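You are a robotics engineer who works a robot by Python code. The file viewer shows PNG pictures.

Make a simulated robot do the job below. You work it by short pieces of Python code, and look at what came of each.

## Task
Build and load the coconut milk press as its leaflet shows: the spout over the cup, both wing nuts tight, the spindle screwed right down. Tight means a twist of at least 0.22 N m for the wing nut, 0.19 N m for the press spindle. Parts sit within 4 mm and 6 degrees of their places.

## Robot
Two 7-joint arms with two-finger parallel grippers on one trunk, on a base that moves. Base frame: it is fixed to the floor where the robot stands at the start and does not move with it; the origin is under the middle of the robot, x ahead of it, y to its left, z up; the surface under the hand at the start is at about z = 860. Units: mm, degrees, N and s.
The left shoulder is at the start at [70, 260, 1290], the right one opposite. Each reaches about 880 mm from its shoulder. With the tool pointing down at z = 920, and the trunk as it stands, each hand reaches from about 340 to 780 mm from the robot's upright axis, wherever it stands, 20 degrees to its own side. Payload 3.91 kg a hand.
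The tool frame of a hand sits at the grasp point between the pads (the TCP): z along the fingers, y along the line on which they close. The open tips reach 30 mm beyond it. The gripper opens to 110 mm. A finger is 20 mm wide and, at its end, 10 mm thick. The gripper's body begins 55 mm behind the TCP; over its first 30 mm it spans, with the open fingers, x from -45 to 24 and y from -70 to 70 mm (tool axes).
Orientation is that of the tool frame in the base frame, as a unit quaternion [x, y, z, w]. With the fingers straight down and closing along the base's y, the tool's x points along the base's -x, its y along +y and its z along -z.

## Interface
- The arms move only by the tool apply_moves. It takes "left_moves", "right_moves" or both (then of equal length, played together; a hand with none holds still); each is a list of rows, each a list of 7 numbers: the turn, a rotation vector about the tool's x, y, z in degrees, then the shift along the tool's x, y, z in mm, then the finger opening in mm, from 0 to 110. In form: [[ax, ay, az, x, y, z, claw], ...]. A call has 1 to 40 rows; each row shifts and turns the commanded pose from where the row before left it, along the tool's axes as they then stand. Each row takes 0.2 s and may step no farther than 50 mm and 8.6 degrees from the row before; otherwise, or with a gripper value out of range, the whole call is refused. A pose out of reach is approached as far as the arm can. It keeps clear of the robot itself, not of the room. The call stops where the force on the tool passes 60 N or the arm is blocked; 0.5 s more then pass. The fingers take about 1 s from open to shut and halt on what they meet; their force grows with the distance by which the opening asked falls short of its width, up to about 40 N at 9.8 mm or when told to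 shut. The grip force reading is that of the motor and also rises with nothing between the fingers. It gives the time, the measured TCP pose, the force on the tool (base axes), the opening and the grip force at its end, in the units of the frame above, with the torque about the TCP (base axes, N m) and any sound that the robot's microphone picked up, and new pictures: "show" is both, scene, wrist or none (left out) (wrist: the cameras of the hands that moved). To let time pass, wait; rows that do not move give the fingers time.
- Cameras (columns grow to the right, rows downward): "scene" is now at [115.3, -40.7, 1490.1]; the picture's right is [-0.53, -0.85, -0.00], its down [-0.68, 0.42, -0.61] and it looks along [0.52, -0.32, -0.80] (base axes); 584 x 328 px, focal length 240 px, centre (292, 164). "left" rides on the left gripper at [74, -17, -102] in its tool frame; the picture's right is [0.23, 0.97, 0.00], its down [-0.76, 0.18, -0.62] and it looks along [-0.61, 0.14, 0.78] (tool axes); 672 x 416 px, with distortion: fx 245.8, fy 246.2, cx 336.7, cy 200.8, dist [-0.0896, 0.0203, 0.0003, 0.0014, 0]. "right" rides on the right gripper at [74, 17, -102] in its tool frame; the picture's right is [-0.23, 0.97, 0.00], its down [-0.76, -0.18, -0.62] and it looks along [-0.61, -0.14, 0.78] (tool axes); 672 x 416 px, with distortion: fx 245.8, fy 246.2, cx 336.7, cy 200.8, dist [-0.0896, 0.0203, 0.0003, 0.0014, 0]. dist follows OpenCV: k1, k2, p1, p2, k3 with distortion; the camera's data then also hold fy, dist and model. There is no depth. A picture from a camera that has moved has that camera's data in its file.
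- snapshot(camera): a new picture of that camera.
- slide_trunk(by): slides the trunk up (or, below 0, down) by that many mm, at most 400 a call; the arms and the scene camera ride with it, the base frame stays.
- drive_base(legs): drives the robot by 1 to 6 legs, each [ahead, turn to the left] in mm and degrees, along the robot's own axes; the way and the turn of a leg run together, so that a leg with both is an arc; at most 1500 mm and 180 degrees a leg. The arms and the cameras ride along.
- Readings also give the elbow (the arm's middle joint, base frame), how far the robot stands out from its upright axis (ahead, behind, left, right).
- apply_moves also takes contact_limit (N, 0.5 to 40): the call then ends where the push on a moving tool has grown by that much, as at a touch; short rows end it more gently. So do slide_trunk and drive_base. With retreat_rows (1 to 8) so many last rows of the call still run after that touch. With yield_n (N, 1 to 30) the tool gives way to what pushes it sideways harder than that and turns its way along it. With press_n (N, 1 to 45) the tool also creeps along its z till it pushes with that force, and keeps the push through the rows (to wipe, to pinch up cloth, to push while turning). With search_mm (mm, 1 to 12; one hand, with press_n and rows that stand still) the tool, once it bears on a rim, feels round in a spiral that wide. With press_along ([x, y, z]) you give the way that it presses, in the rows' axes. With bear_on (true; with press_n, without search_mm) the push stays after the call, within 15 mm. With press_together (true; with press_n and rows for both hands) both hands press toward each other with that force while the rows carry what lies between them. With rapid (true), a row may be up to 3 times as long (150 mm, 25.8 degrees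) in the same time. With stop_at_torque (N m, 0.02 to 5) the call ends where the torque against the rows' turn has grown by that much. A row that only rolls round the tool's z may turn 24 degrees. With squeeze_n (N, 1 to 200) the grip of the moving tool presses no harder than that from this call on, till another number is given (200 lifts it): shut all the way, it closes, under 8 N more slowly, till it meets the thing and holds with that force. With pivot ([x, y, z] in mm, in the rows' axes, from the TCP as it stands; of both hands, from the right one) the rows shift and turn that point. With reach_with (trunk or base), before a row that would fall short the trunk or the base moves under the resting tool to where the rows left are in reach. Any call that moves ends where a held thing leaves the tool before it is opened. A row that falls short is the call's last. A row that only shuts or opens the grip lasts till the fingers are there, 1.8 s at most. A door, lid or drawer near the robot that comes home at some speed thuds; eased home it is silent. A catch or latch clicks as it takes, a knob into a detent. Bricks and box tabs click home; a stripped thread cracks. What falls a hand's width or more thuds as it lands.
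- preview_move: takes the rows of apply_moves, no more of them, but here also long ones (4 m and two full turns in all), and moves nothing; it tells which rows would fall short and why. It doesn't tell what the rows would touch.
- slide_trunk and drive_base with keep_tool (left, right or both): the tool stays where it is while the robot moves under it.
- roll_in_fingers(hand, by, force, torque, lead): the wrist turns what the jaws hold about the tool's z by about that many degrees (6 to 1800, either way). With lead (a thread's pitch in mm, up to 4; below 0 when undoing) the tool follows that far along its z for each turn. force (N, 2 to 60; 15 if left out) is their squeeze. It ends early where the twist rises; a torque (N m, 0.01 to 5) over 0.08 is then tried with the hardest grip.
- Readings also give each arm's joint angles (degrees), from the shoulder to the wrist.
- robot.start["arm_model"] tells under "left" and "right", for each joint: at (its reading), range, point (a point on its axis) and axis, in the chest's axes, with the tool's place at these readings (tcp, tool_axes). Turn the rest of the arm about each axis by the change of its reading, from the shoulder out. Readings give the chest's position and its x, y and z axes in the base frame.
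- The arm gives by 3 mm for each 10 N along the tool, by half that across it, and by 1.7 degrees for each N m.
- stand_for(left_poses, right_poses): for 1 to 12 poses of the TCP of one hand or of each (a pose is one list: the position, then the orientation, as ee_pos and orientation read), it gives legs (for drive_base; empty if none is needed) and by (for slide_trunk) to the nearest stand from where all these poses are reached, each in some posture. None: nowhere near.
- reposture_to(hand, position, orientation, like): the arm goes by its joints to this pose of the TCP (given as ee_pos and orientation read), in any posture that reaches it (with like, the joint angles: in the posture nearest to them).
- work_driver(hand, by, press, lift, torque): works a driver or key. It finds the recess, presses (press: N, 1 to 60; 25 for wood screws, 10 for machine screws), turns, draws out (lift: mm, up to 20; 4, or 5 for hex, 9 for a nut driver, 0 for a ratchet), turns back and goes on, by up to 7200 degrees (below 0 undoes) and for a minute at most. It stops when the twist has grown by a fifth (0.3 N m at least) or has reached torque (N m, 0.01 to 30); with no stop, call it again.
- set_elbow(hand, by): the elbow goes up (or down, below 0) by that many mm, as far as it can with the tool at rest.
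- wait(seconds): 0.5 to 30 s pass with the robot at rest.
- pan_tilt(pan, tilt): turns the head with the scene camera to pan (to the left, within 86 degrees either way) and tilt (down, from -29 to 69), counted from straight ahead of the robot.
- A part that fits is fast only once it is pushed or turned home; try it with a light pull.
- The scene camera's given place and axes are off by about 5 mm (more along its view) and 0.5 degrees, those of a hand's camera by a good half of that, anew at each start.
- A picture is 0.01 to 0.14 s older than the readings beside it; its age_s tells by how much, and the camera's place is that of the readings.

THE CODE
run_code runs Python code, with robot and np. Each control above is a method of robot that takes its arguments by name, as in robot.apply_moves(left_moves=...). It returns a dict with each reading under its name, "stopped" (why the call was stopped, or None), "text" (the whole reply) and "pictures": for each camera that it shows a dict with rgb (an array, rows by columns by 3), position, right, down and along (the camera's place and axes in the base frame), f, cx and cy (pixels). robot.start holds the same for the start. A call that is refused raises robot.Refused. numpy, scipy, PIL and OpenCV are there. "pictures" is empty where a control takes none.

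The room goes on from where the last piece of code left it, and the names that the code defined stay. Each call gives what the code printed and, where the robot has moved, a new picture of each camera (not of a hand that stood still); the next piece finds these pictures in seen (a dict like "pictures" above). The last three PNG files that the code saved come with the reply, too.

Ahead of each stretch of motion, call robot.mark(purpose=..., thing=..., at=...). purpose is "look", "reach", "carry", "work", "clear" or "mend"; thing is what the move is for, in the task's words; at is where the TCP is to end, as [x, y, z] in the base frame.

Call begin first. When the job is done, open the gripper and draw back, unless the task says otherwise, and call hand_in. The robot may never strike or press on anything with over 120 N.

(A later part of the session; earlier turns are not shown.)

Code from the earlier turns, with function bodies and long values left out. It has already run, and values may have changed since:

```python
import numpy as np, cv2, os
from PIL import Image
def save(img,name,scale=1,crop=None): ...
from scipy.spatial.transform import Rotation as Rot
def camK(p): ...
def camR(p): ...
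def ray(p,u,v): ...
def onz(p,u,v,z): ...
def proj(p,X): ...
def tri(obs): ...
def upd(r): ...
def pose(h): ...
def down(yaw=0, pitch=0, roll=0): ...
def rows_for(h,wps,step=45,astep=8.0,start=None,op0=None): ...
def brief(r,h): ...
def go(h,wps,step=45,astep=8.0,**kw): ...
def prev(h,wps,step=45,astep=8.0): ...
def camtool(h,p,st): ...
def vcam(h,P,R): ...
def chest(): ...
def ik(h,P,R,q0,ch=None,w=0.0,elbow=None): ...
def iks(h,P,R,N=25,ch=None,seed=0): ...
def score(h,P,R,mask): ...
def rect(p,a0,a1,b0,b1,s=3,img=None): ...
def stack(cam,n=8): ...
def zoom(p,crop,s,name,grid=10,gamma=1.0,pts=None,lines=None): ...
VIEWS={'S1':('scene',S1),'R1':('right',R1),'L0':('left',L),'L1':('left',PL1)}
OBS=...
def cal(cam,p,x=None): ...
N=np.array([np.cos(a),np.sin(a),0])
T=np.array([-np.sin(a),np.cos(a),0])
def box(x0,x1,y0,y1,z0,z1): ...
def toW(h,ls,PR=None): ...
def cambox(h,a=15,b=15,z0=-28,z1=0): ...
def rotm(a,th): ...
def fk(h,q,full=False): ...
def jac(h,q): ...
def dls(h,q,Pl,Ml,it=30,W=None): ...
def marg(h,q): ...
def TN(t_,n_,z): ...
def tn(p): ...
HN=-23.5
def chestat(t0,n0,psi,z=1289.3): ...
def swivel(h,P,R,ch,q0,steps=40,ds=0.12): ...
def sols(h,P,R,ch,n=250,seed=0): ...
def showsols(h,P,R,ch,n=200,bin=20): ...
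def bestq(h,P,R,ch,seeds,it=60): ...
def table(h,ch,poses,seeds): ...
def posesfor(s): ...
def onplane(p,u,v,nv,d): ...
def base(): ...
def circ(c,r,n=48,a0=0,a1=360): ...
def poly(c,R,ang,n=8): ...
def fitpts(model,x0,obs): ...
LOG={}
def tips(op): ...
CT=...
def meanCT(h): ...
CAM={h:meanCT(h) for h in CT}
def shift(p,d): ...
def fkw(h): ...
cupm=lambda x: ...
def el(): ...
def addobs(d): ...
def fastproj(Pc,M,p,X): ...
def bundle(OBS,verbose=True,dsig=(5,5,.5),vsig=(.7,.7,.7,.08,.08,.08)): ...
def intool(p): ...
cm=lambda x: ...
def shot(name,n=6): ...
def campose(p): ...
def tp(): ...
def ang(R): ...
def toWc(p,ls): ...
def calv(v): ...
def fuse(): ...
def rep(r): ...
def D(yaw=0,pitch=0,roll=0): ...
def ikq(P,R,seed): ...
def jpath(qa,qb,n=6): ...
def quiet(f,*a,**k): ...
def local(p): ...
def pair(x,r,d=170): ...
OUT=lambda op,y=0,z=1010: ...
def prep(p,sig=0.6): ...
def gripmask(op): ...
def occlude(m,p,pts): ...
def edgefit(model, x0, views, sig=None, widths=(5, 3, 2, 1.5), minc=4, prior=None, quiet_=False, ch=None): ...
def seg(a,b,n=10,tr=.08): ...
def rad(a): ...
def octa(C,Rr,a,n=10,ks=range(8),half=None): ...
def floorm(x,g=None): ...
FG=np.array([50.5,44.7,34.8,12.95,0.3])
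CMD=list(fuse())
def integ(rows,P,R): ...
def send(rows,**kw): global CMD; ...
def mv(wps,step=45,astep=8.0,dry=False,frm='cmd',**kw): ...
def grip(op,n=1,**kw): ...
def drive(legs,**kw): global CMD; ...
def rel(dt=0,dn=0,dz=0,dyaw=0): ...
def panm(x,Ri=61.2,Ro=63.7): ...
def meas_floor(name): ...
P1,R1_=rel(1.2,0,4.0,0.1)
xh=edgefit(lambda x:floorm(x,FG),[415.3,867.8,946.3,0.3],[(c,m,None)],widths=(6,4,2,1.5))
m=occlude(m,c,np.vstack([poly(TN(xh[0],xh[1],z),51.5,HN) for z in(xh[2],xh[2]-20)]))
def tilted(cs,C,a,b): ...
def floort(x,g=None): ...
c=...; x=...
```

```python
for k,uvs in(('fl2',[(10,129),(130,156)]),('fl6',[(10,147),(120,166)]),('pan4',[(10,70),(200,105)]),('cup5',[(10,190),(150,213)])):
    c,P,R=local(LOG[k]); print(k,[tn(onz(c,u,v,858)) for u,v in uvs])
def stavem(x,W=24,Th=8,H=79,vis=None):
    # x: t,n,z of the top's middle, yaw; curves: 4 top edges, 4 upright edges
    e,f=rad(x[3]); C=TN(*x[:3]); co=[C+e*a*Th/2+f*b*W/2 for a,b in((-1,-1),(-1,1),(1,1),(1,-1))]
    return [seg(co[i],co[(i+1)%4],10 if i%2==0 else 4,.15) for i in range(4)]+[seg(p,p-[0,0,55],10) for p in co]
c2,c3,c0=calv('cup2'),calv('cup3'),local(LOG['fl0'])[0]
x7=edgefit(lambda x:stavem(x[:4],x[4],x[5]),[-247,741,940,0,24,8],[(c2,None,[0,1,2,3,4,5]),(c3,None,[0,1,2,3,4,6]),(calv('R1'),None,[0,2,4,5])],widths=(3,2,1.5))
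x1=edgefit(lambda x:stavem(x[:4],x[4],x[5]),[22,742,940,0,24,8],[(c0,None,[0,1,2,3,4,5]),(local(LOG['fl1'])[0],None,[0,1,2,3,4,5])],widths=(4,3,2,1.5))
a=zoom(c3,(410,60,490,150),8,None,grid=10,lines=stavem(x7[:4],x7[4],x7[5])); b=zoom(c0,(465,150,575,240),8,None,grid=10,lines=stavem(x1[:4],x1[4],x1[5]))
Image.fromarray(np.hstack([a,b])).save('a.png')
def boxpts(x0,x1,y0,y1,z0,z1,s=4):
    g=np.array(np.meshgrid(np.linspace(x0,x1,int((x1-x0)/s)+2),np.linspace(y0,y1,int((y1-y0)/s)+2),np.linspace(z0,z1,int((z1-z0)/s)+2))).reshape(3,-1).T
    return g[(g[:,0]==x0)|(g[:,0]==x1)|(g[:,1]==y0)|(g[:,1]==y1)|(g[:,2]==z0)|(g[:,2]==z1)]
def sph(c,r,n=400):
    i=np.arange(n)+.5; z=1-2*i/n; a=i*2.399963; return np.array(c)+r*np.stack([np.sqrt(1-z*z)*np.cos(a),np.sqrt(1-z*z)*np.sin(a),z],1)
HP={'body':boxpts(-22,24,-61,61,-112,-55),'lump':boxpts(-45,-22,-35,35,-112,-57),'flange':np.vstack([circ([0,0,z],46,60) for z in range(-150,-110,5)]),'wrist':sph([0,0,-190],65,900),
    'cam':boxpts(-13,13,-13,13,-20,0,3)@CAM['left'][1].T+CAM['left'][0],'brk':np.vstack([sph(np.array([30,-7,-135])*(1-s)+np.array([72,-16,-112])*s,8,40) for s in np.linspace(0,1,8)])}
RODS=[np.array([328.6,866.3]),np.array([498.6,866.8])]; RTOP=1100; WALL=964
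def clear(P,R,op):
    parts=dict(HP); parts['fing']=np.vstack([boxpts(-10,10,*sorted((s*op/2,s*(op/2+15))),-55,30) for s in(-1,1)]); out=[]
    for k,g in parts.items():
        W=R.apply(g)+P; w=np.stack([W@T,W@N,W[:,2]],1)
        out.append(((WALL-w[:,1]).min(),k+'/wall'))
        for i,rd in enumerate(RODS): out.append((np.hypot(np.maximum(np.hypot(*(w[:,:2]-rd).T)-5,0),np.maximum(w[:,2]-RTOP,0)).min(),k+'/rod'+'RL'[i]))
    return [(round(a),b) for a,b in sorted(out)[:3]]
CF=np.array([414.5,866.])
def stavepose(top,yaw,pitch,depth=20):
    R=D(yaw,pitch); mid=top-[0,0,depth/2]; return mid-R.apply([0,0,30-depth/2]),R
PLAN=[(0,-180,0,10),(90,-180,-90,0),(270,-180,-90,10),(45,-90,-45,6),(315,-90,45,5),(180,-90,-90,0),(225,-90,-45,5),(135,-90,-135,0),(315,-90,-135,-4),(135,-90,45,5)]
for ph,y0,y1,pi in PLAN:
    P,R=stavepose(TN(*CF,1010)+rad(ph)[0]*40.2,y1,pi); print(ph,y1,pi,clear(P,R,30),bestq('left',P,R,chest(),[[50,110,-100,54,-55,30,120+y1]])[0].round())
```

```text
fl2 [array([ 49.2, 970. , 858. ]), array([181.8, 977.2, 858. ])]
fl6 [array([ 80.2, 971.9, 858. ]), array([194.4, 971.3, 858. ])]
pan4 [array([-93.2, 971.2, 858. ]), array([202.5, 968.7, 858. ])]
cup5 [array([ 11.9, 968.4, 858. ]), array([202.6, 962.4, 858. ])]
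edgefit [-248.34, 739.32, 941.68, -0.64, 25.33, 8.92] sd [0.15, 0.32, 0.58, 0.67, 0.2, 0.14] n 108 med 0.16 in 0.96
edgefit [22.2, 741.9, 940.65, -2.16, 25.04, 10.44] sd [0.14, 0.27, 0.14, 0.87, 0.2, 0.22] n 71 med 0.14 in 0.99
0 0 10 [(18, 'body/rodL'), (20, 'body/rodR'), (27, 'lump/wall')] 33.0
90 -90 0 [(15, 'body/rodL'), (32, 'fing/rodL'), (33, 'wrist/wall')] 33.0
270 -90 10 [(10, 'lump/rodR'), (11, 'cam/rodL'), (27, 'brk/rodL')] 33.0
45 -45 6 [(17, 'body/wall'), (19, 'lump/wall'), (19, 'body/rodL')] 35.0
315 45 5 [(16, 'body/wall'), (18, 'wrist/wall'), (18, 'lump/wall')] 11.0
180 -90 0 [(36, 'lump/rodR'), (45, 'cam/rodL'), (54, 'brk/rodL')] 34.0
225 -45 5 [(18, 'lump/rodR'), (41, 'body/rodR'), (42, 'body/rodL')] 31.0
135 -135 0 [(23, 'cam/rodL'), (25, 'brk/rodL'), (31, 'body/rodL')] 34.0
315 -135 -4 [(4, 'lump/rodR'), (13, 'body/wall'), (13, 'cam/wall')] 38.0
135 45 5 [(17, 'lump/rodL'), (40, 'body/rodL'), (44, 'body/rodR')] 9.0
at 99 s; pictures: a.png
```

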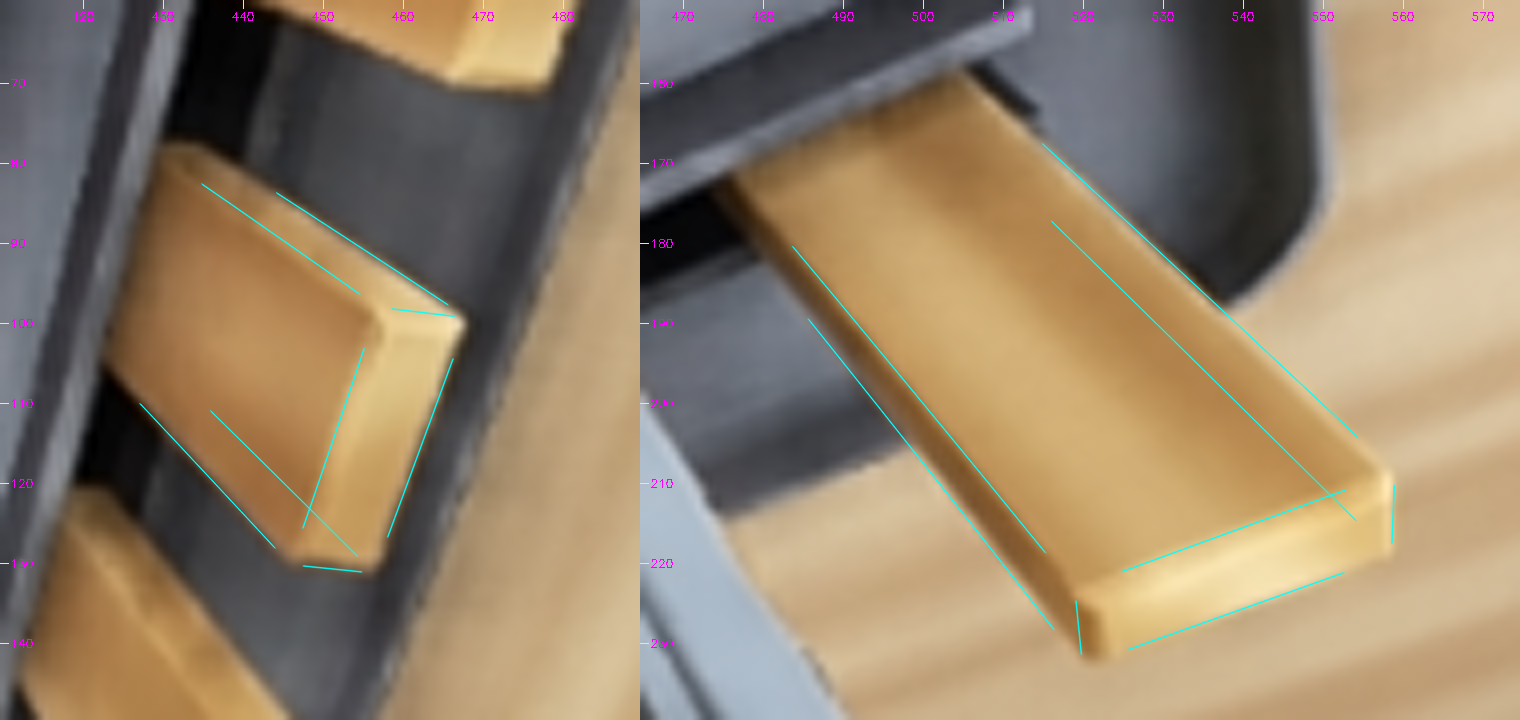

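```python
WALL=968
RACK=[TN(22.2-45*i,741.3,940.3) for i in range(8)]
P,R=CMD
Pg,Rg=stavepose(RACK[0],-180,10)
robot.mark(purpose='reach',thing='stave 1',at=Pg.tolist())
wps=[(P+[0,0,25],R,106,25),(TN(413,830,1015),R,90),(TN(405,770,1015),D(-8),60),(TN(300,725,1010),D(-60,2),40),(TN(150,725,1005),D(-125,6),38),(Pg+[0,0,45],Rg,38),(Pg,Rg,38,16)]
r=mv(wps)
c=shot('s1a'); c,P,R=local(LOG['s1a'])
zoom(c,(230,60,450,250),5,'a.png',grid=10,lines=stavem([22.2,741.3,940.3,0]))
```

```text
t 106.0 tcp [ 22.4 744.7 948.7] yawN 180.09 ztn [0.0004, -0.1775, -0.9841] F [-0.6  0.1 -0.5] M [0.02, 0.01, 0.07] open 38.2 grip 0.1 J [-53, 116, 0, 78, -36, 35, 4] elbow [ 174.  648. 1361.] STOP:  []
   meas-cmd [ 0.2 -0.1 -1.3] [0.23, 0.04, 0.09]
at 106 s; pictures: scene, left, a.png
```

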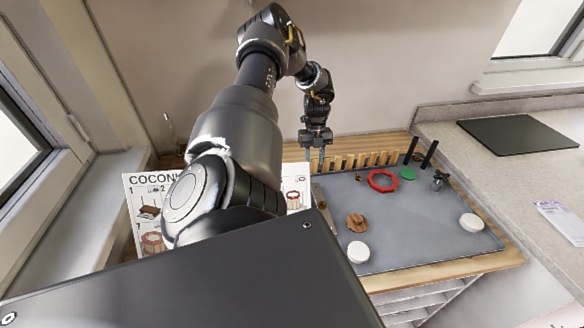

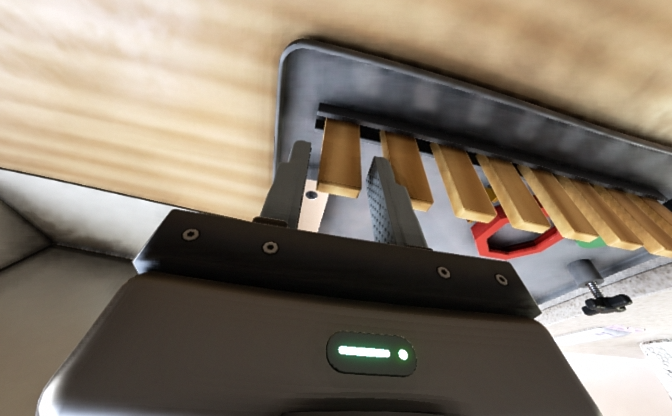

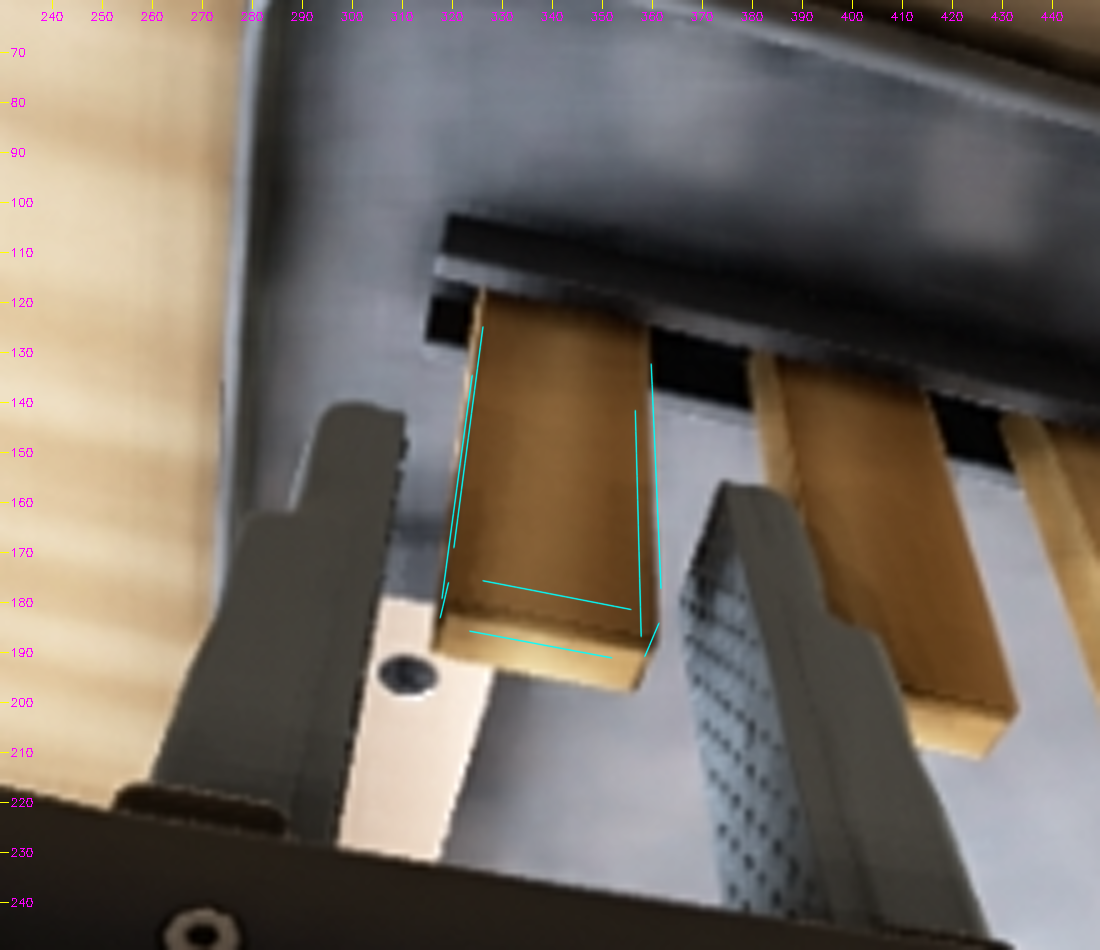

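```python
zoom(c,(400,140,672,330),5.5,'a.png',grid=10)
zoom(LOG['fl0'],(0,215,130,310),6,'b.png',grid=10)
zoom(LOG['fl1'],(530,130,672,340),5,'c.png',grid=10)
```

```text
at 106 s; pictures: a.png, b.png, c.png
```

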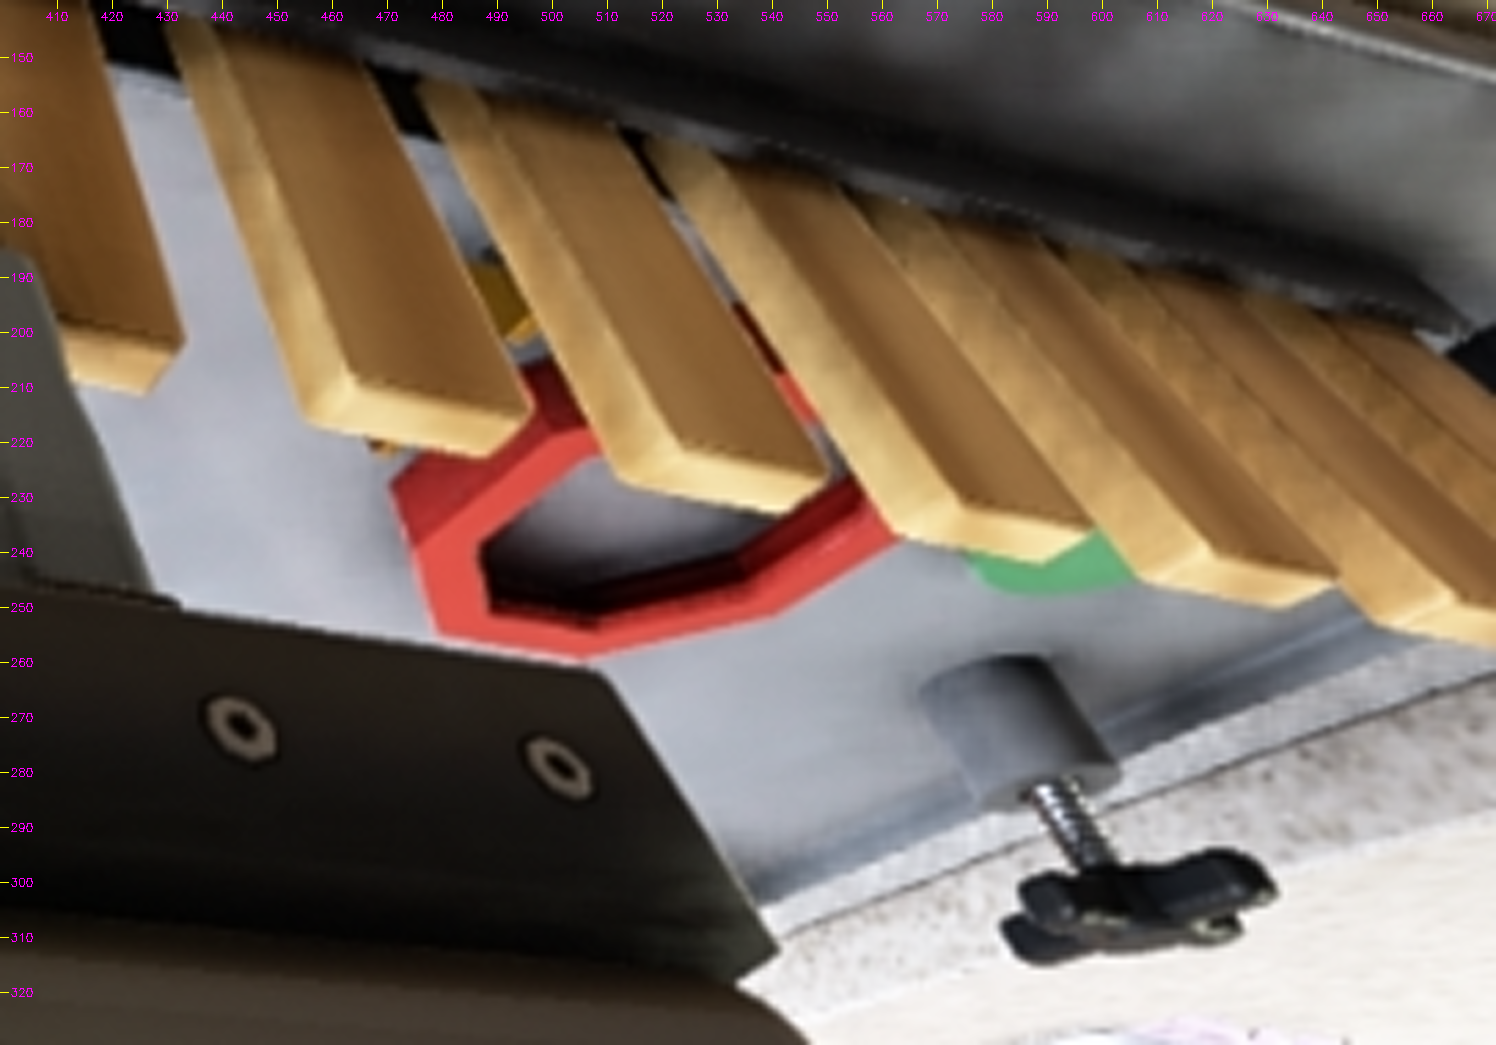

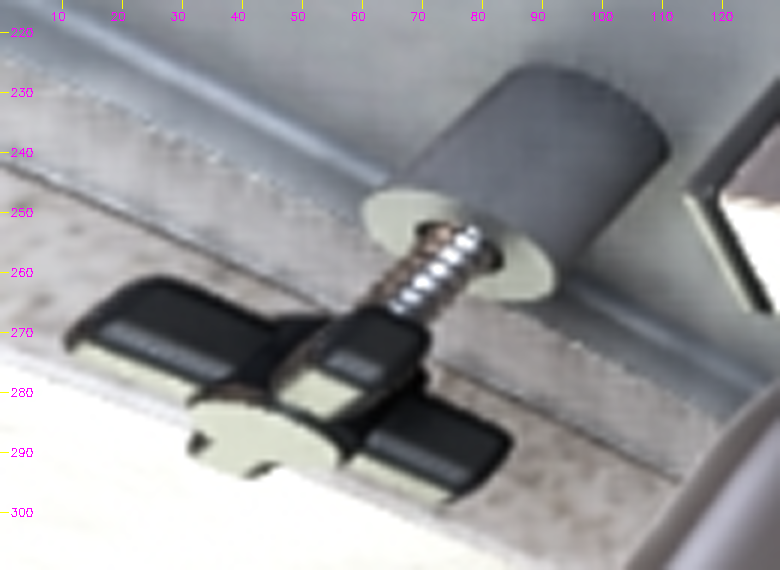

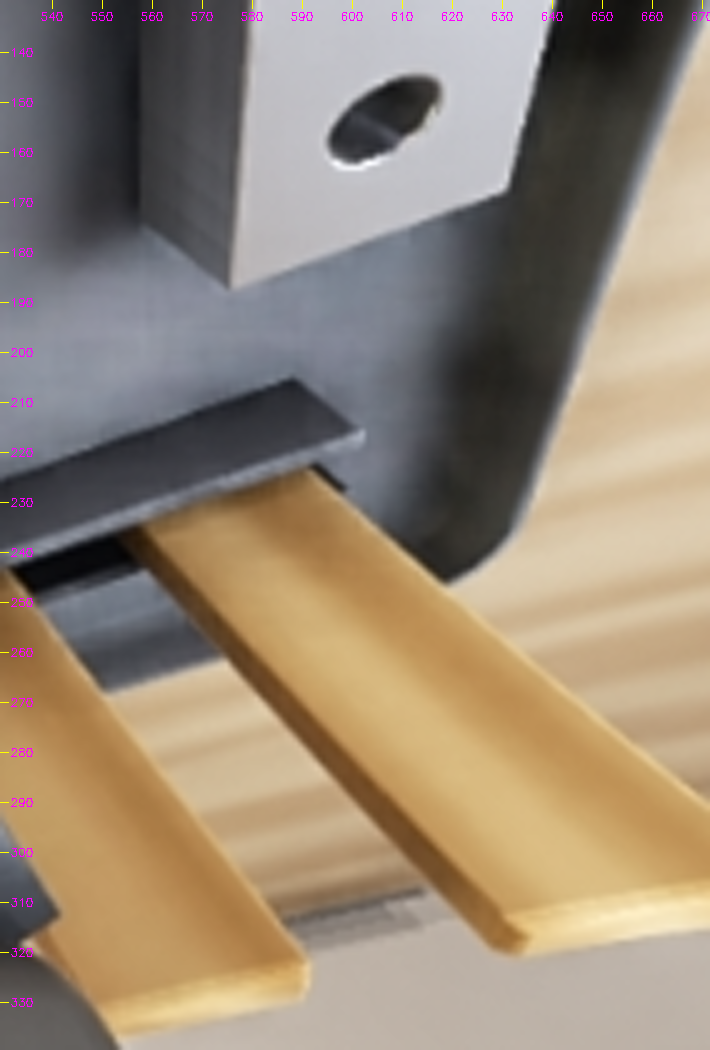

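```python
addobs({'s1':[('s1a',338.3,190.2),('fl0',539.5,220.3)],'s3':[('s1a',475.5,215.3)],'s4':[('s1a',530.5,227.3)],'s5':[('s1a',580.5,237)],'s6':[('s1a',624.5,245.3)],
'barh2':[('s1a',311.2,194.6),('fl0',489.5,82.5),('fl1',606.7,153.5)],'ringb':[('s1a',505.5,259.7)],'ringa':[('s1a',540.5,251.5)],'ringc':[('s1a',479.5,254.8),('R1',354.3,148.5)],
'spin':[('fl0',44,287)],'wn1':[('fl0',308,204)],'barc3':[('fl0',473.3,118),('fl1',576,187.5),('L1',281,109.5)],
'rrodtop':[('pan4',213,101.3),('pan5',197.7,140),('S1',150,58.8)],'lrodtop':[('pan5',464.7,194)],'tfl':[('pan4',443,35.5),('pan6',550,95)]})
OBS['rrodbot']=[('cup4',594,88),('pan4',272,57.5)]
for k in LOG:
    p=LOG[k]; CT['left'].append(camtool('left',p,{'left_ee_pos':p['P'],'left_orientation':p['R'].as_quat()}))
print('camtool',meanCT('left')[0],CAM['left'][0],np.std([c[0] for c in CT['left']],0)); CAM['left']=meanCT('left')
def fusedview(p):
    a,Ra=campose(p); P=(a+p['P'])/2; R=Rot.from_quat([Ra.as_quat(),p['R'].as_quat()]).mean(); v=vcam('left',P,R); v['rgb']=p['rgb']; return v
for k in LOG: VIEWS[k]=('left',fusedview(LOG[k]))
X=bundle(OBS,vsig=(.7,.7,.7,.08,.08,.08))
```

```text
camtool [  73.1  -16.8 -102.9] [  73.3  -17.  -103. ] [1.  0.9 0.9]
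scene [-1.15, 1.13, 7.34, 0.13, 0.3, -0.18]
left [-1.51, 0.45, -3.41, 0.1, -0.2, 0.17]
right [5.6, -1.15, -1.46, -0.18, -0.03, 0.04]
pad,drift [-0.41, -0.64] tips [ 0.7  0.2  0.2  0.4 -0.2 -0.  -0.4  0.3  0.2  0.   0.   0.4  0.5 -0.1 -0.6 -0.6] cost 412.9450950553422
L0 [-0.25, -0.16, 0.07, -0.0, 0.02, -0.08] tcp-based minus cam  rms 0.36 []
L1 [-0.98, -0.09, -0.86, -0.0, 0.09, 0.07] tcp-based minus cam  rms 0.57 [('spin', [0.5, 1.1]), ('ringb', [-3.0, 1.2]), ('panv1', [1.2, -0.5])]
R1 [0.59, -0.61, 0.92, -0.01, -0.05, -0.07] tcp-based minus cam  rms 0.38 [('ringb', [-1.8, 1.0])]
S1 [0.04, 0.02, -0.09, -0.01, 0.0, -0.0] tcp-based minus cam  rms 0.33 [('panv5', [-1.3, 0.3])]
cup0 [0.43, 0.32, 0.23, 0.01, 0.0, 0.08] tcp-based minus cam  rms 0.57 [('panv4', [-1.3, -0.2])]
cup1 [-0.07, 0.33, -0.37, 0.06, -0.02, -0.1] tcp-based minus cam  rms 0.32 []
cup2 [-0.45, -0.43, -0.49, -0.03, 0.03, 0.02] tcp-based minus cam  rms 0.33 []
cup3 [-0.02, 0.82, 0.09, 0.02, 0.01, 0.1] tcp-based minus cam  rms 0.27 []
cup4 [0.57, 1.2, -0.05, 0.04, -0.02, 0.05] tcp-based minus cam  rms 0.21 []
cup5 [-0.42, -0.82, -0.7, -0.03, 0.04, -0.03] tcp-based minus cam  rms 0.21 []
cup6 [-0.02, -0.3, -0.65, -0.02, 0.01, -0.0] tcp-based minus cam  rms 0.11 []
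cup7 [-0.59, 0.42, 0.73, 0.02, 0.01, 0.0] tcp-based minus cam  rms 0.13 []
fl0 [-0.96, 0.38, -0.49, 0.06, 0.01, -0.04] tcp-based minus cam  rms 0.15 []
fl1 [0.51, -0.26, 0.52, -0.0, -0.03, -0.01] tcp-based minus cam  rms 0.11 []
pan0 [0.43, 0.03, 0.33, -0.02, -0.04, -0.04] tcp-based minus cam  rms 0.27 []
pan4 [0.29, 0.39, 0.57, 0.02, -0.05, -0.03] tcp-based minus cam  rms 0.63 []
pan5 [0.46, -0.28, 0.57, -0.02, -0.02, 0.02] tcp-based minus cam  rms 0.15 []
pan6 [-0.64, -0.34, -0.53, -0.02, 0.03, 0.01] tcp-based minus cam  rms 0.14 []
s1a [0.94, -0.39, 0.19, 0.01, -0.01, -0.09] tcp-based minus cam  rms 9.86 [('ringa', [-34.8, 7.0]), ('ringb', [-22.1, -1.0])]
lrodtop [ 498.9  866.8 1100.5]; lrodbot [498.3 867.1 927.5]; tfr [304.6 798.4 923.8]; tfl [521.9 797.7 924.3]; tbl [525.9 936.8 923.7]; barh1 [ 32.8 493.8 882.2]; barh2 [ 33.5 664.  880.9]; barc1 [ 17.7 474.6 881.1]; barc2 [ 49.8 474.3 881.4]; barnut [ 33.3 578.9 889.6]; lug1 [-219.   561.4  866.9]; knob [-59.4 506.3 894. ]; green [-328.9  678.1  871.4]; wn1 [-135.2  690.6  871.9]; wn2 [-408.7  749.9  875.1]; sl1top [-411.1  707.2  990.2]; sl2top [-354.2  739.7  991.2]; spin [-387.1  599.2  932.7]; ringa [-234.3  607.5  880. ]; ringb [-196.1  608.2  885.8]; ringh [-265.   635.8  881.1]; white1 [-23.6 411.6 879.2]; panv1 [-203.9  530.5  883.6]; panv2 [-252.2  550.2  882. ]; spoutc [-155.6  456.8  867.8]; s8 [-292.5  739.1  942.1]; s7 [-247.4  739.1  942.7]; s6 [-202.3  738.9  942.8]; s5 [-157.7  738.6  942.7]; s4 [-112.3  738.4  942.4]; s3 [-68.3 738.5 941.3]; s2 [-22.8 739.8 941.8]; s1 [ 22.1 738.4 941.9]; ringe [-195.8  707.8  882.9]; lug2 [-282.8  404.2  867.4]; panv4 [-318.8  482.3  882.6]; panv5 [-298.5  435.1  883.6]; ringg [-266.7  677.9  878.8]; ringf [-237.1  707.3  880.6]; panv3 [-299.2  530.3  881.9]; panv6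 [-250.7  415.5  882.9]; plFR [304.5 727.3 864.3]; plFL [523.2 727.6 864.2]; bfr [304.9 797.5 904.3]; tbr [304.6 937.8 922.4]; rrodbot [327.8 865.2 929.3]; panv7 [-203.4  435.3  882.4]; panv0 [-183.1  482.6  886.3]; ribD1 [-297.3  450.1  875.9]; ribD2 [-306.5  471.9  876.1]; ringc [-169.   630.2  896.2]; barc3 [ 17.1 682.7 881.6]; rrodtop [ 328.   866.7 1100. ]
at 106 s; pictures: none, as the robot has not moved
```

```python
OBS['ringa'][-1]=('s1a',505.5,259.7); OBS['ringb'][-1]=('s1a',479.5,254.8); OBS['ringc'][0]=('s1a',474.5,238); OBS['ringh'].append(('s1a',540.5,251.5))
X=quiet(bundle,OBS,verbose=False,vsig=(.7,.7,.7,.08,.08,.08))
print([tn(X['s%d'%i]) for i in range(1,9)],tn(X['rrodtop']),tn(X['lrodtop']),[tn(X['ring'+k]) for k in 'abcefgh'])
RACK=[TN(22.2-45*i,738.7,942.2) for i in range(8)]
grip(0,squeeze_n=30)
shot('s1b'); c,P,R=local(LOG['s1b'])
zoom(c,(280,90,410,220),7,'a.png',grid=10,lines=stavem([22.2,738.7,942.2,0]))
```

```text
left [-1.67, 0.52, -3.45, 0.12, -0.15, 0.17]
pad,drift [-0.41, -0.66] tips [ 0.7  0.2  0.2  0.4 -0.2  0.  -0.4  0.3  0.2  0.1  0.   0.4  0.4 -0.1 -0.7 -0.6] cost 121.90564018343743
L1 [-1.04, -0.11, -0.85, 0.0, 0.07, 0.05] tcp-based minus cam  rms 0.40 [('panv1', [1.3, -0.5])]
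S1 [0.03, 0.02, -0.1, -0.01, 0.0, -0.0] tcp-based minus cam  rms 0.33 [('panv5', [-1.3, 0.3])]
cup0 [0.41, 0.34, 0.34, 0.01, 0.0, 0.07] tcp-based minus cam  rms 0.58 [('panv4', [-1.3, -0.2])]
cup3 [0.17, 0.93, 0.36, 0.03, 0.01, 0.07] tcp-based minus cam  rms 0.38 [('ringb', [0.3, -1.9])]
[array([ 21.9, 738.5, 941.7]), array([-22.9, 740.2, 941.5]), array([-68.5, 738.9, 941.2]), array([-112.6,  738.8,  942.3]), array([-157.9,  739.2,  942.6]), array([-202.3,  739.5,  942.7]), array([-247.2,  739.5,  942.4]), array([-292.5,  739.5,  941.7])] [ 328.   866.7 1100.1] [ 498.8  866.7 1100.8] [array([-233.9,  607.3,  881.4]), array([-194.5,  608. ,  880.1]), array([-164.9,  638. ,  878.1]), array([-195.5,  708.1,  882.5]), array([-236.9,  707.6,  880. ]), array([-266.6,  678.1,  878.2]), array([-264.9,  636. ,  880.8])]
t 107.0 tcp [ 22.5 745.2 949.1] yawN 180.12 ztn [0.0003, -0.1776, -0.9841] F [-0.5  0.1  0. ] M [0.0, 0.0, 0.0] open 23.9 grip 27.5 J [-54, 116, 0, 78, -36, 35, 4] elbow [ 171.  649. 1361.] STOP:  []
   meas-cmd [ 0.3  0.4 -0.9] [0.23, 0.04, 0.11]
at 107 s; pictures: scene, left, a.png
```

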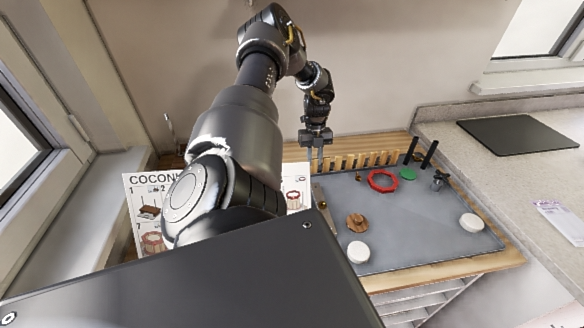

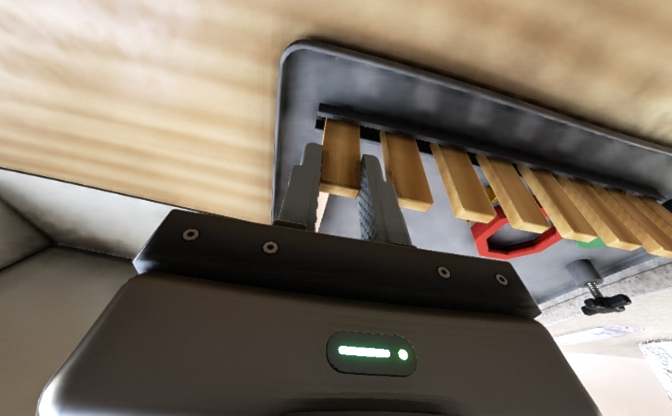

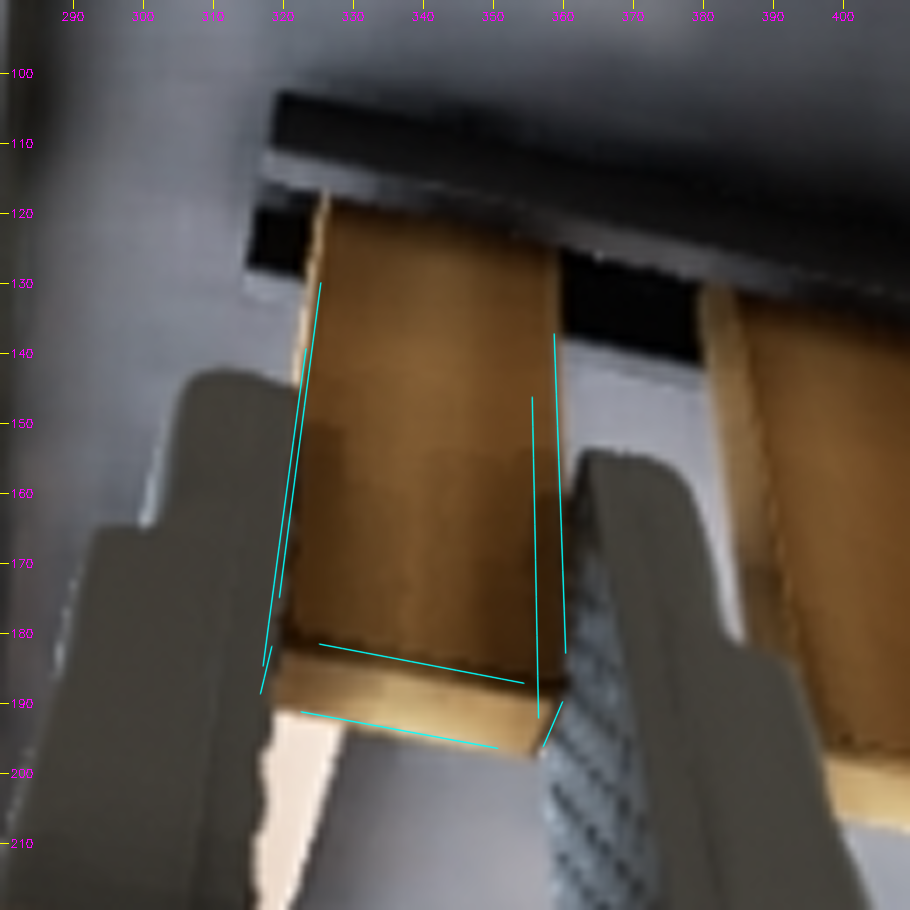

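```python
def inhand(name,top):
    c,P,R=local(LOG[name]); return R.inv().apply(top-P), R.inv()*Rot.identity()
P,R=fuse(); SB=R.inv().apply(RACK[0]-[0,0,80]-P); print('bottom in tool',SB)
FZ=949.0
def slot(ph,C=None,yaw=0): return (TN(*CF,FZ) if C is None else C)+rad(ph+yaw)[0]*40.2
Rt=D(0,10); Ph=slot(0)+[0,0,10]-Rt.apply(SB)
robot.mark(purpose='carry',thing='stave 1',at=(Ph-[0,0,26]).tolist())
P,R=CMD
r=mv([(P+[0,0,38],R,0,19),(TN(150,720,1015),D(-128,10),0),(TN(300,725,1040),D(-58,10),0),(TN(405,775,1060),D(-5,10),0),(TN(414.5,850,1060),Rt,0),(Ph,Rt,0,26)])
shot('s1c'); c,P,R=local(LOG['s1c'])
zoom(c,(230,10,450,210),6,'a.png',grid=10,gamma=.8)
```

```text
bottom in tool [ 9.   0.3 86.6]
t 114.2 tcp [ 414.5  901.1 1042.9] yawN -0.23 ztn [0.0025, 0.1756, -0.9845] F [-0.7  0.2  0.6] M [-0.01, 0.02, 0.05] open 23.9 grip 27.5 J [41, 116, -96, 64, -40, 31, 137] elbow [ 415.  620. 1391.] STOP:  []
   meas-cmd [ 0.4  1.1 -3. ] [-0.11, 0.18, -0.2]
at 114 s; pictures: scene, left, a.png
```

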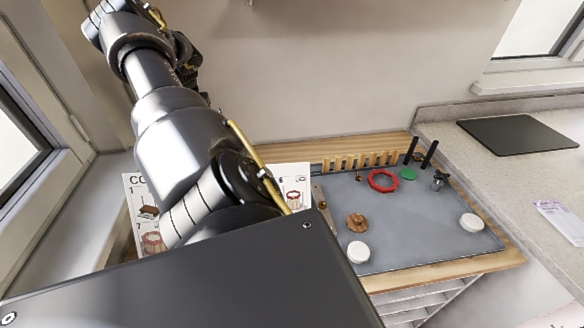

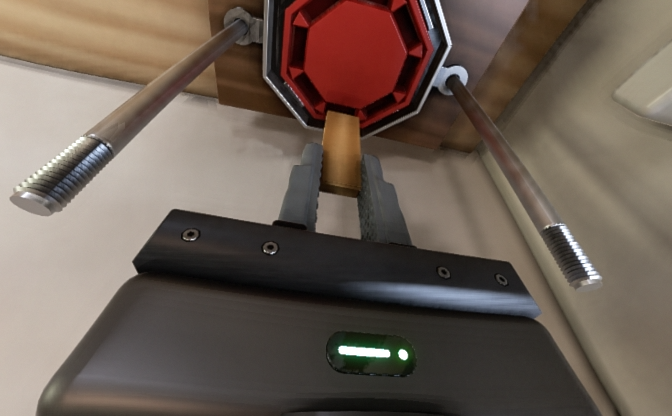

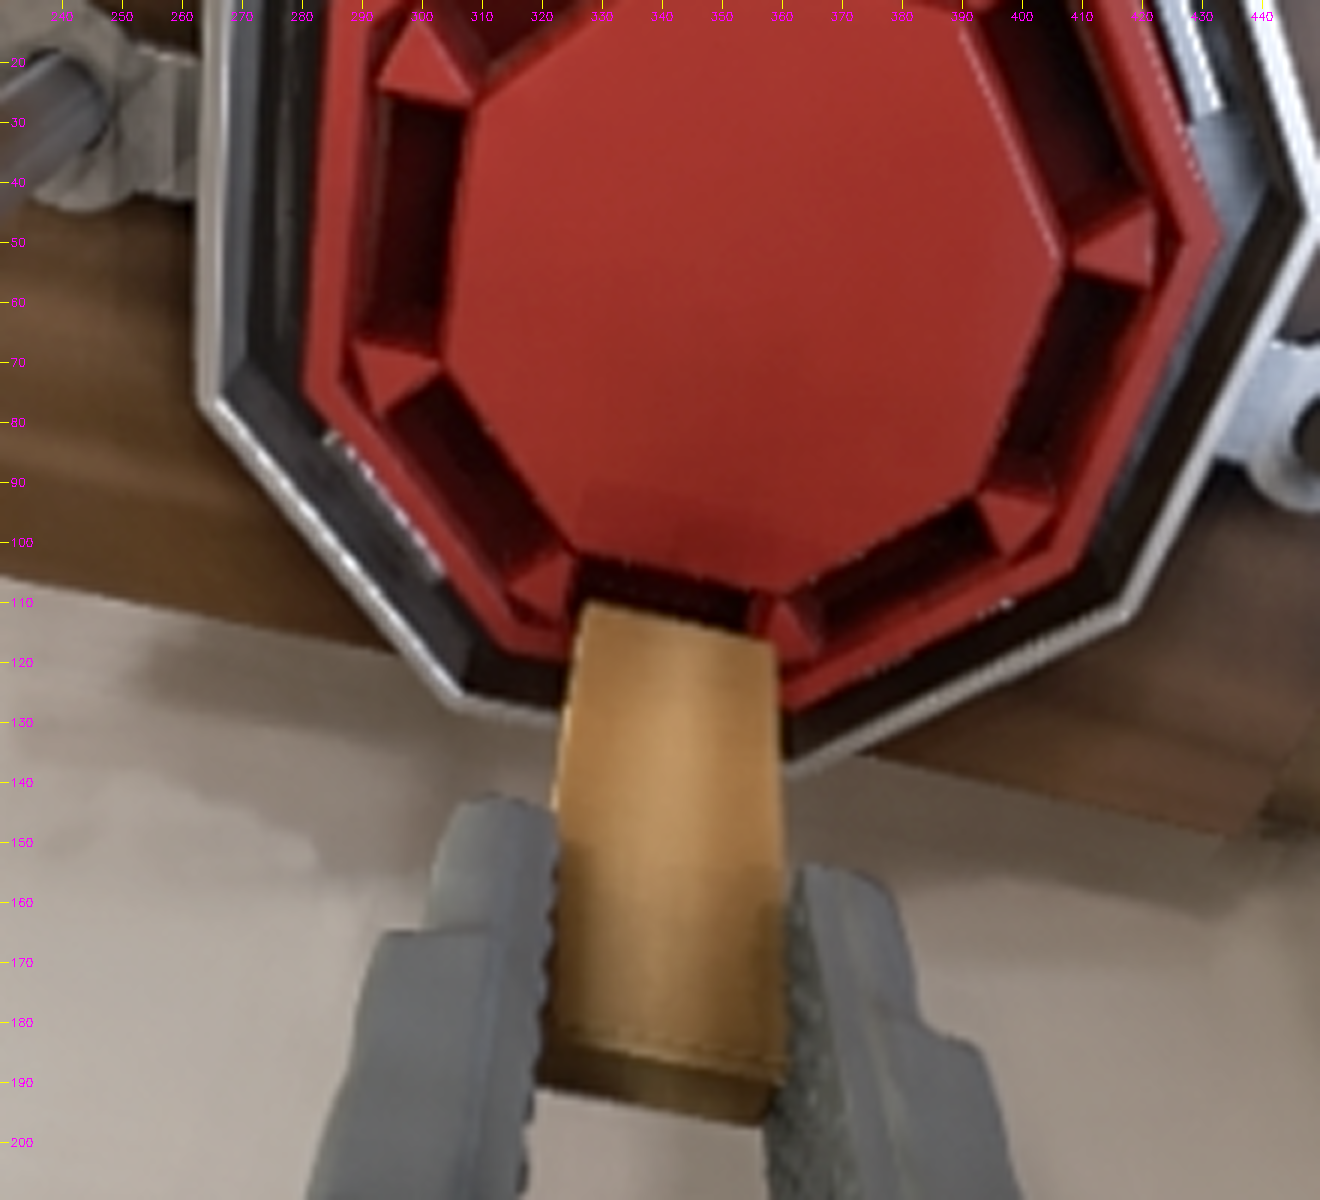

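```python
def boxedges(B,Tp,yaw,cam,W=24,Th=8):
    e,f=rad(yaw); co=[(a,b) for a,b in((-1,-1),(-1,1),(1,1),(1,-1))]
    lo=[B+e*a*Th/2+f*b*W/2 for a,b in co]; hi=[Tp+e*a*Th/2+f*b*W/2 for a,b in co]
    nr=[-e,f,e,-f]; vis=[(cam-lo[i])@nr[i]>0 for i in range(4)]; out=[]
    for i in range(4):
        out.append((vis[i]!=vis[i-1],seg(lo[i],hi[i],24,.04)))
        out.append((vis[i],seg(lo[i],lo[(i+1)%4],10 if i%2==0 else 4,.2)))
        out.append((not vis[i],seg(hi[i],hi[(i+1)%4],10 if i%2==0 else 4,.2)))
    return out,np.array(lo+hi)
PLACED=[]; FX=np.array([414.5,866,949,0.])
def floorfit(c,m,x0=None,w=(4,2.5,1.5)):
    for ph in PLACED:
        B=slot(ph,TN(*FX[:3]),FX[3]); m=occlude(m,c,boxedges(B,B+[0,0,65],ph,c['position'],26,11)[1])
    for rd in RODS: m=occlude(m,c,np.vstack([circ(TN(*rd,z),6,12) for z in(930,min(1100,c['position'][2]-45))]))
    return edgefit(lambda x:floorm(x,FG),FX if x0 is None else x0,[(c,m,None)],sig=[3,3,1.5,2],widths=w,ch=[1,-.5,-.5],minc=2.5),m
def slotcheck(name,ph,crop=(230,30,450,220)):
    global FX
    shot(name) if name not in LOG else None
    c,P,R=local(LOG[name]); m0=gripmask(LOG[name]['open'])
    B0=P+R.apply(SB); T0=B0+[0,0,80]
    es,hull=boxedges(B0,T0,ph,c['position']); use=[i for i,(u,_) in enumerate(es) if u]
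    mod=lambda x:[s for _,s in boxedges(TN(x[0],x[1],x[4]),TN(x[2],x[3],x[4]+80),ph,c['position'])[0]]
    xs=edgefit(mod,np.r_[tn(B0)[:2],tn(T0)[:2],B0[2]],[(c,m0,use)],sig=[3,3,2,2,.3],widths=(3,2,1.5))
    B=TN(xs[0],xs[1],xs[4]); m=occlude(m0.copy(),c,boxedges(B,TN(xs[2],xs[3],xs[4]+80),ph,c['position'],25,9)[1])
    FX,m=floorfit(c,m); Sl=slot(ph,TN(*FX[:3]),FX[3]); d=Sl-B; e,f=rad(ph)
    print('slot - stave: t,n,z',tn(d),'radial %.1f tang %.1f'%(d@e,d@f),'lean',xs[2:4]-xs[:2],'vs in-hand',tn(B-B0),'yaw',round(FX[3],1),ang(R))
    zoom(c,crop,4,'a.png',grid=10,gamma=.8,lines=[mod(xs)[i] for i in use]+floorm(FX,FG)[8:24])
    return d*[1,1,0],-d[2]
c,P,R=local(LOG['fl1']); x=edgefit(floorm,[-111.7,596.9,881,2.2,*FG],[(c,gripmask(101.7),None)],sig=[9,9,9,9,.01,9,9,9,9],prior=[-111.7,596.9,881,2.2,51,*FG[1:]],widths=(2,1.5,1.5),ch=[1,-.5,-.5]); FG=x[4:]
d,h=slotcheck('s1c',0)
```

```text
edgefit [-111.9, 597.52, 879.56, 2.57, 51.0, 45.19, 35.96, 12.61, -0.38] sd [0.05, 0.13, 0.2, 0.09, 0.01, 0.1, 0.1, 0.07, 0.17] n 138 med 0.22 in 0.94
edgefit [414.17, 907.66, 417.51, 907.77, 956.06] sd [0.18, 0.21, 0.58, 0.35, 0.3] n 30 med 0.08 in 1.00
edgefit [413.84, 866.99, 948.19, -0.11] sd [0.07, 0.1, 0.23, 0.11] n 127 med 0.28 in 0.92
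slot - stave: t,n,z [-0.4 -0.5 -7.9] radial -0.5 tang -0.4 lean [3.3 0.1] vs in-hand [-1.   0.2  0. ] yaw -0.1 yawN -0.23 ztn [0.0025, 0.1756, -0.9845]
at 114 s; pictures: a.png
```

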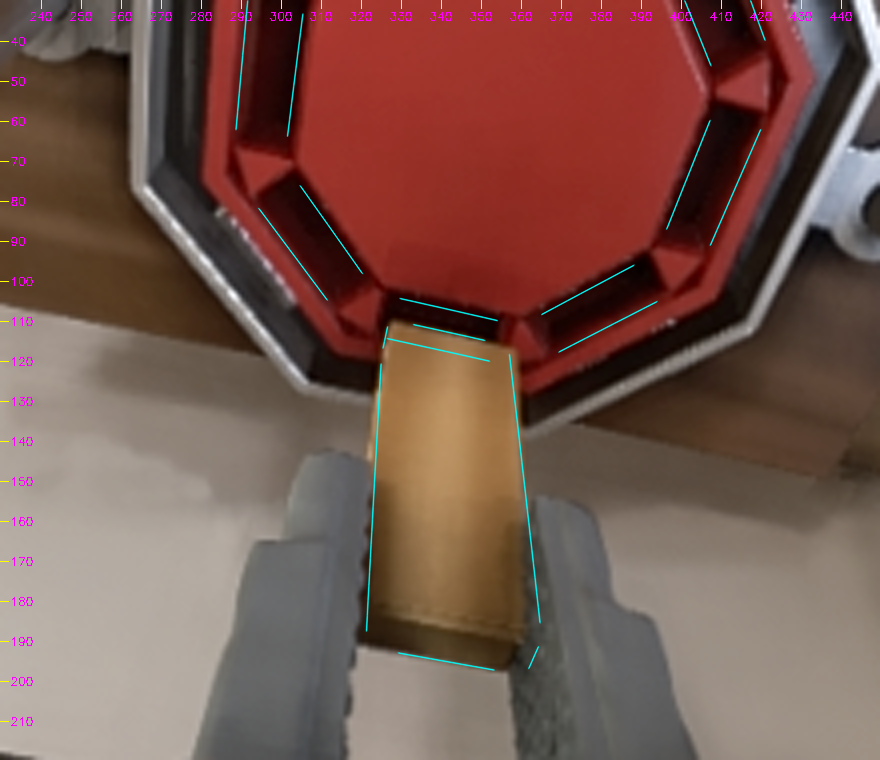

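```python
def insert(d,h,depth=21,lim=5):
    P1,R1_=CMD[0]+d,CMD[1]; z0=fuse()[0][2]
    r=mv([(P1-[0,0,max(h-5,1)],R1_,0,3),(P1-[0,0,h+depth],R1_,0,3)],contact_limit=lim)
    print('went in by %.1f'%(z0-fuse()[0][2]-h)); return r
r=insert(TN(-1.2,-.5,0),7.9)
shot('s1d'); zoom(LOG['s1d'],(230,30,450,220),4,'a.png',grid=10,gamma=.8)
```

```text
t 117.4 tcp [ 413.4  901.9 1018.8] yawN -0.22 ztn [0.0034, 0.1755, -0.9845] F [-0.5  0.1  0.4] M [-0.01, -0.04, -0.01] open 23.9 grip 27.3 J [44, 114, -100, 64, -38, 30, 137] elbow [ 414.  624. 1377.] STOP: stopped in row 11 (left hand): the force on the tool changed by as much as was asked; the commanded pose now l []
   meas-cmd [ 0.5  2.3 -0. ] [-0.11, 0.23, -0.18]
went in by 16.2
at 117 s; pictures: scene, left, a.png
```

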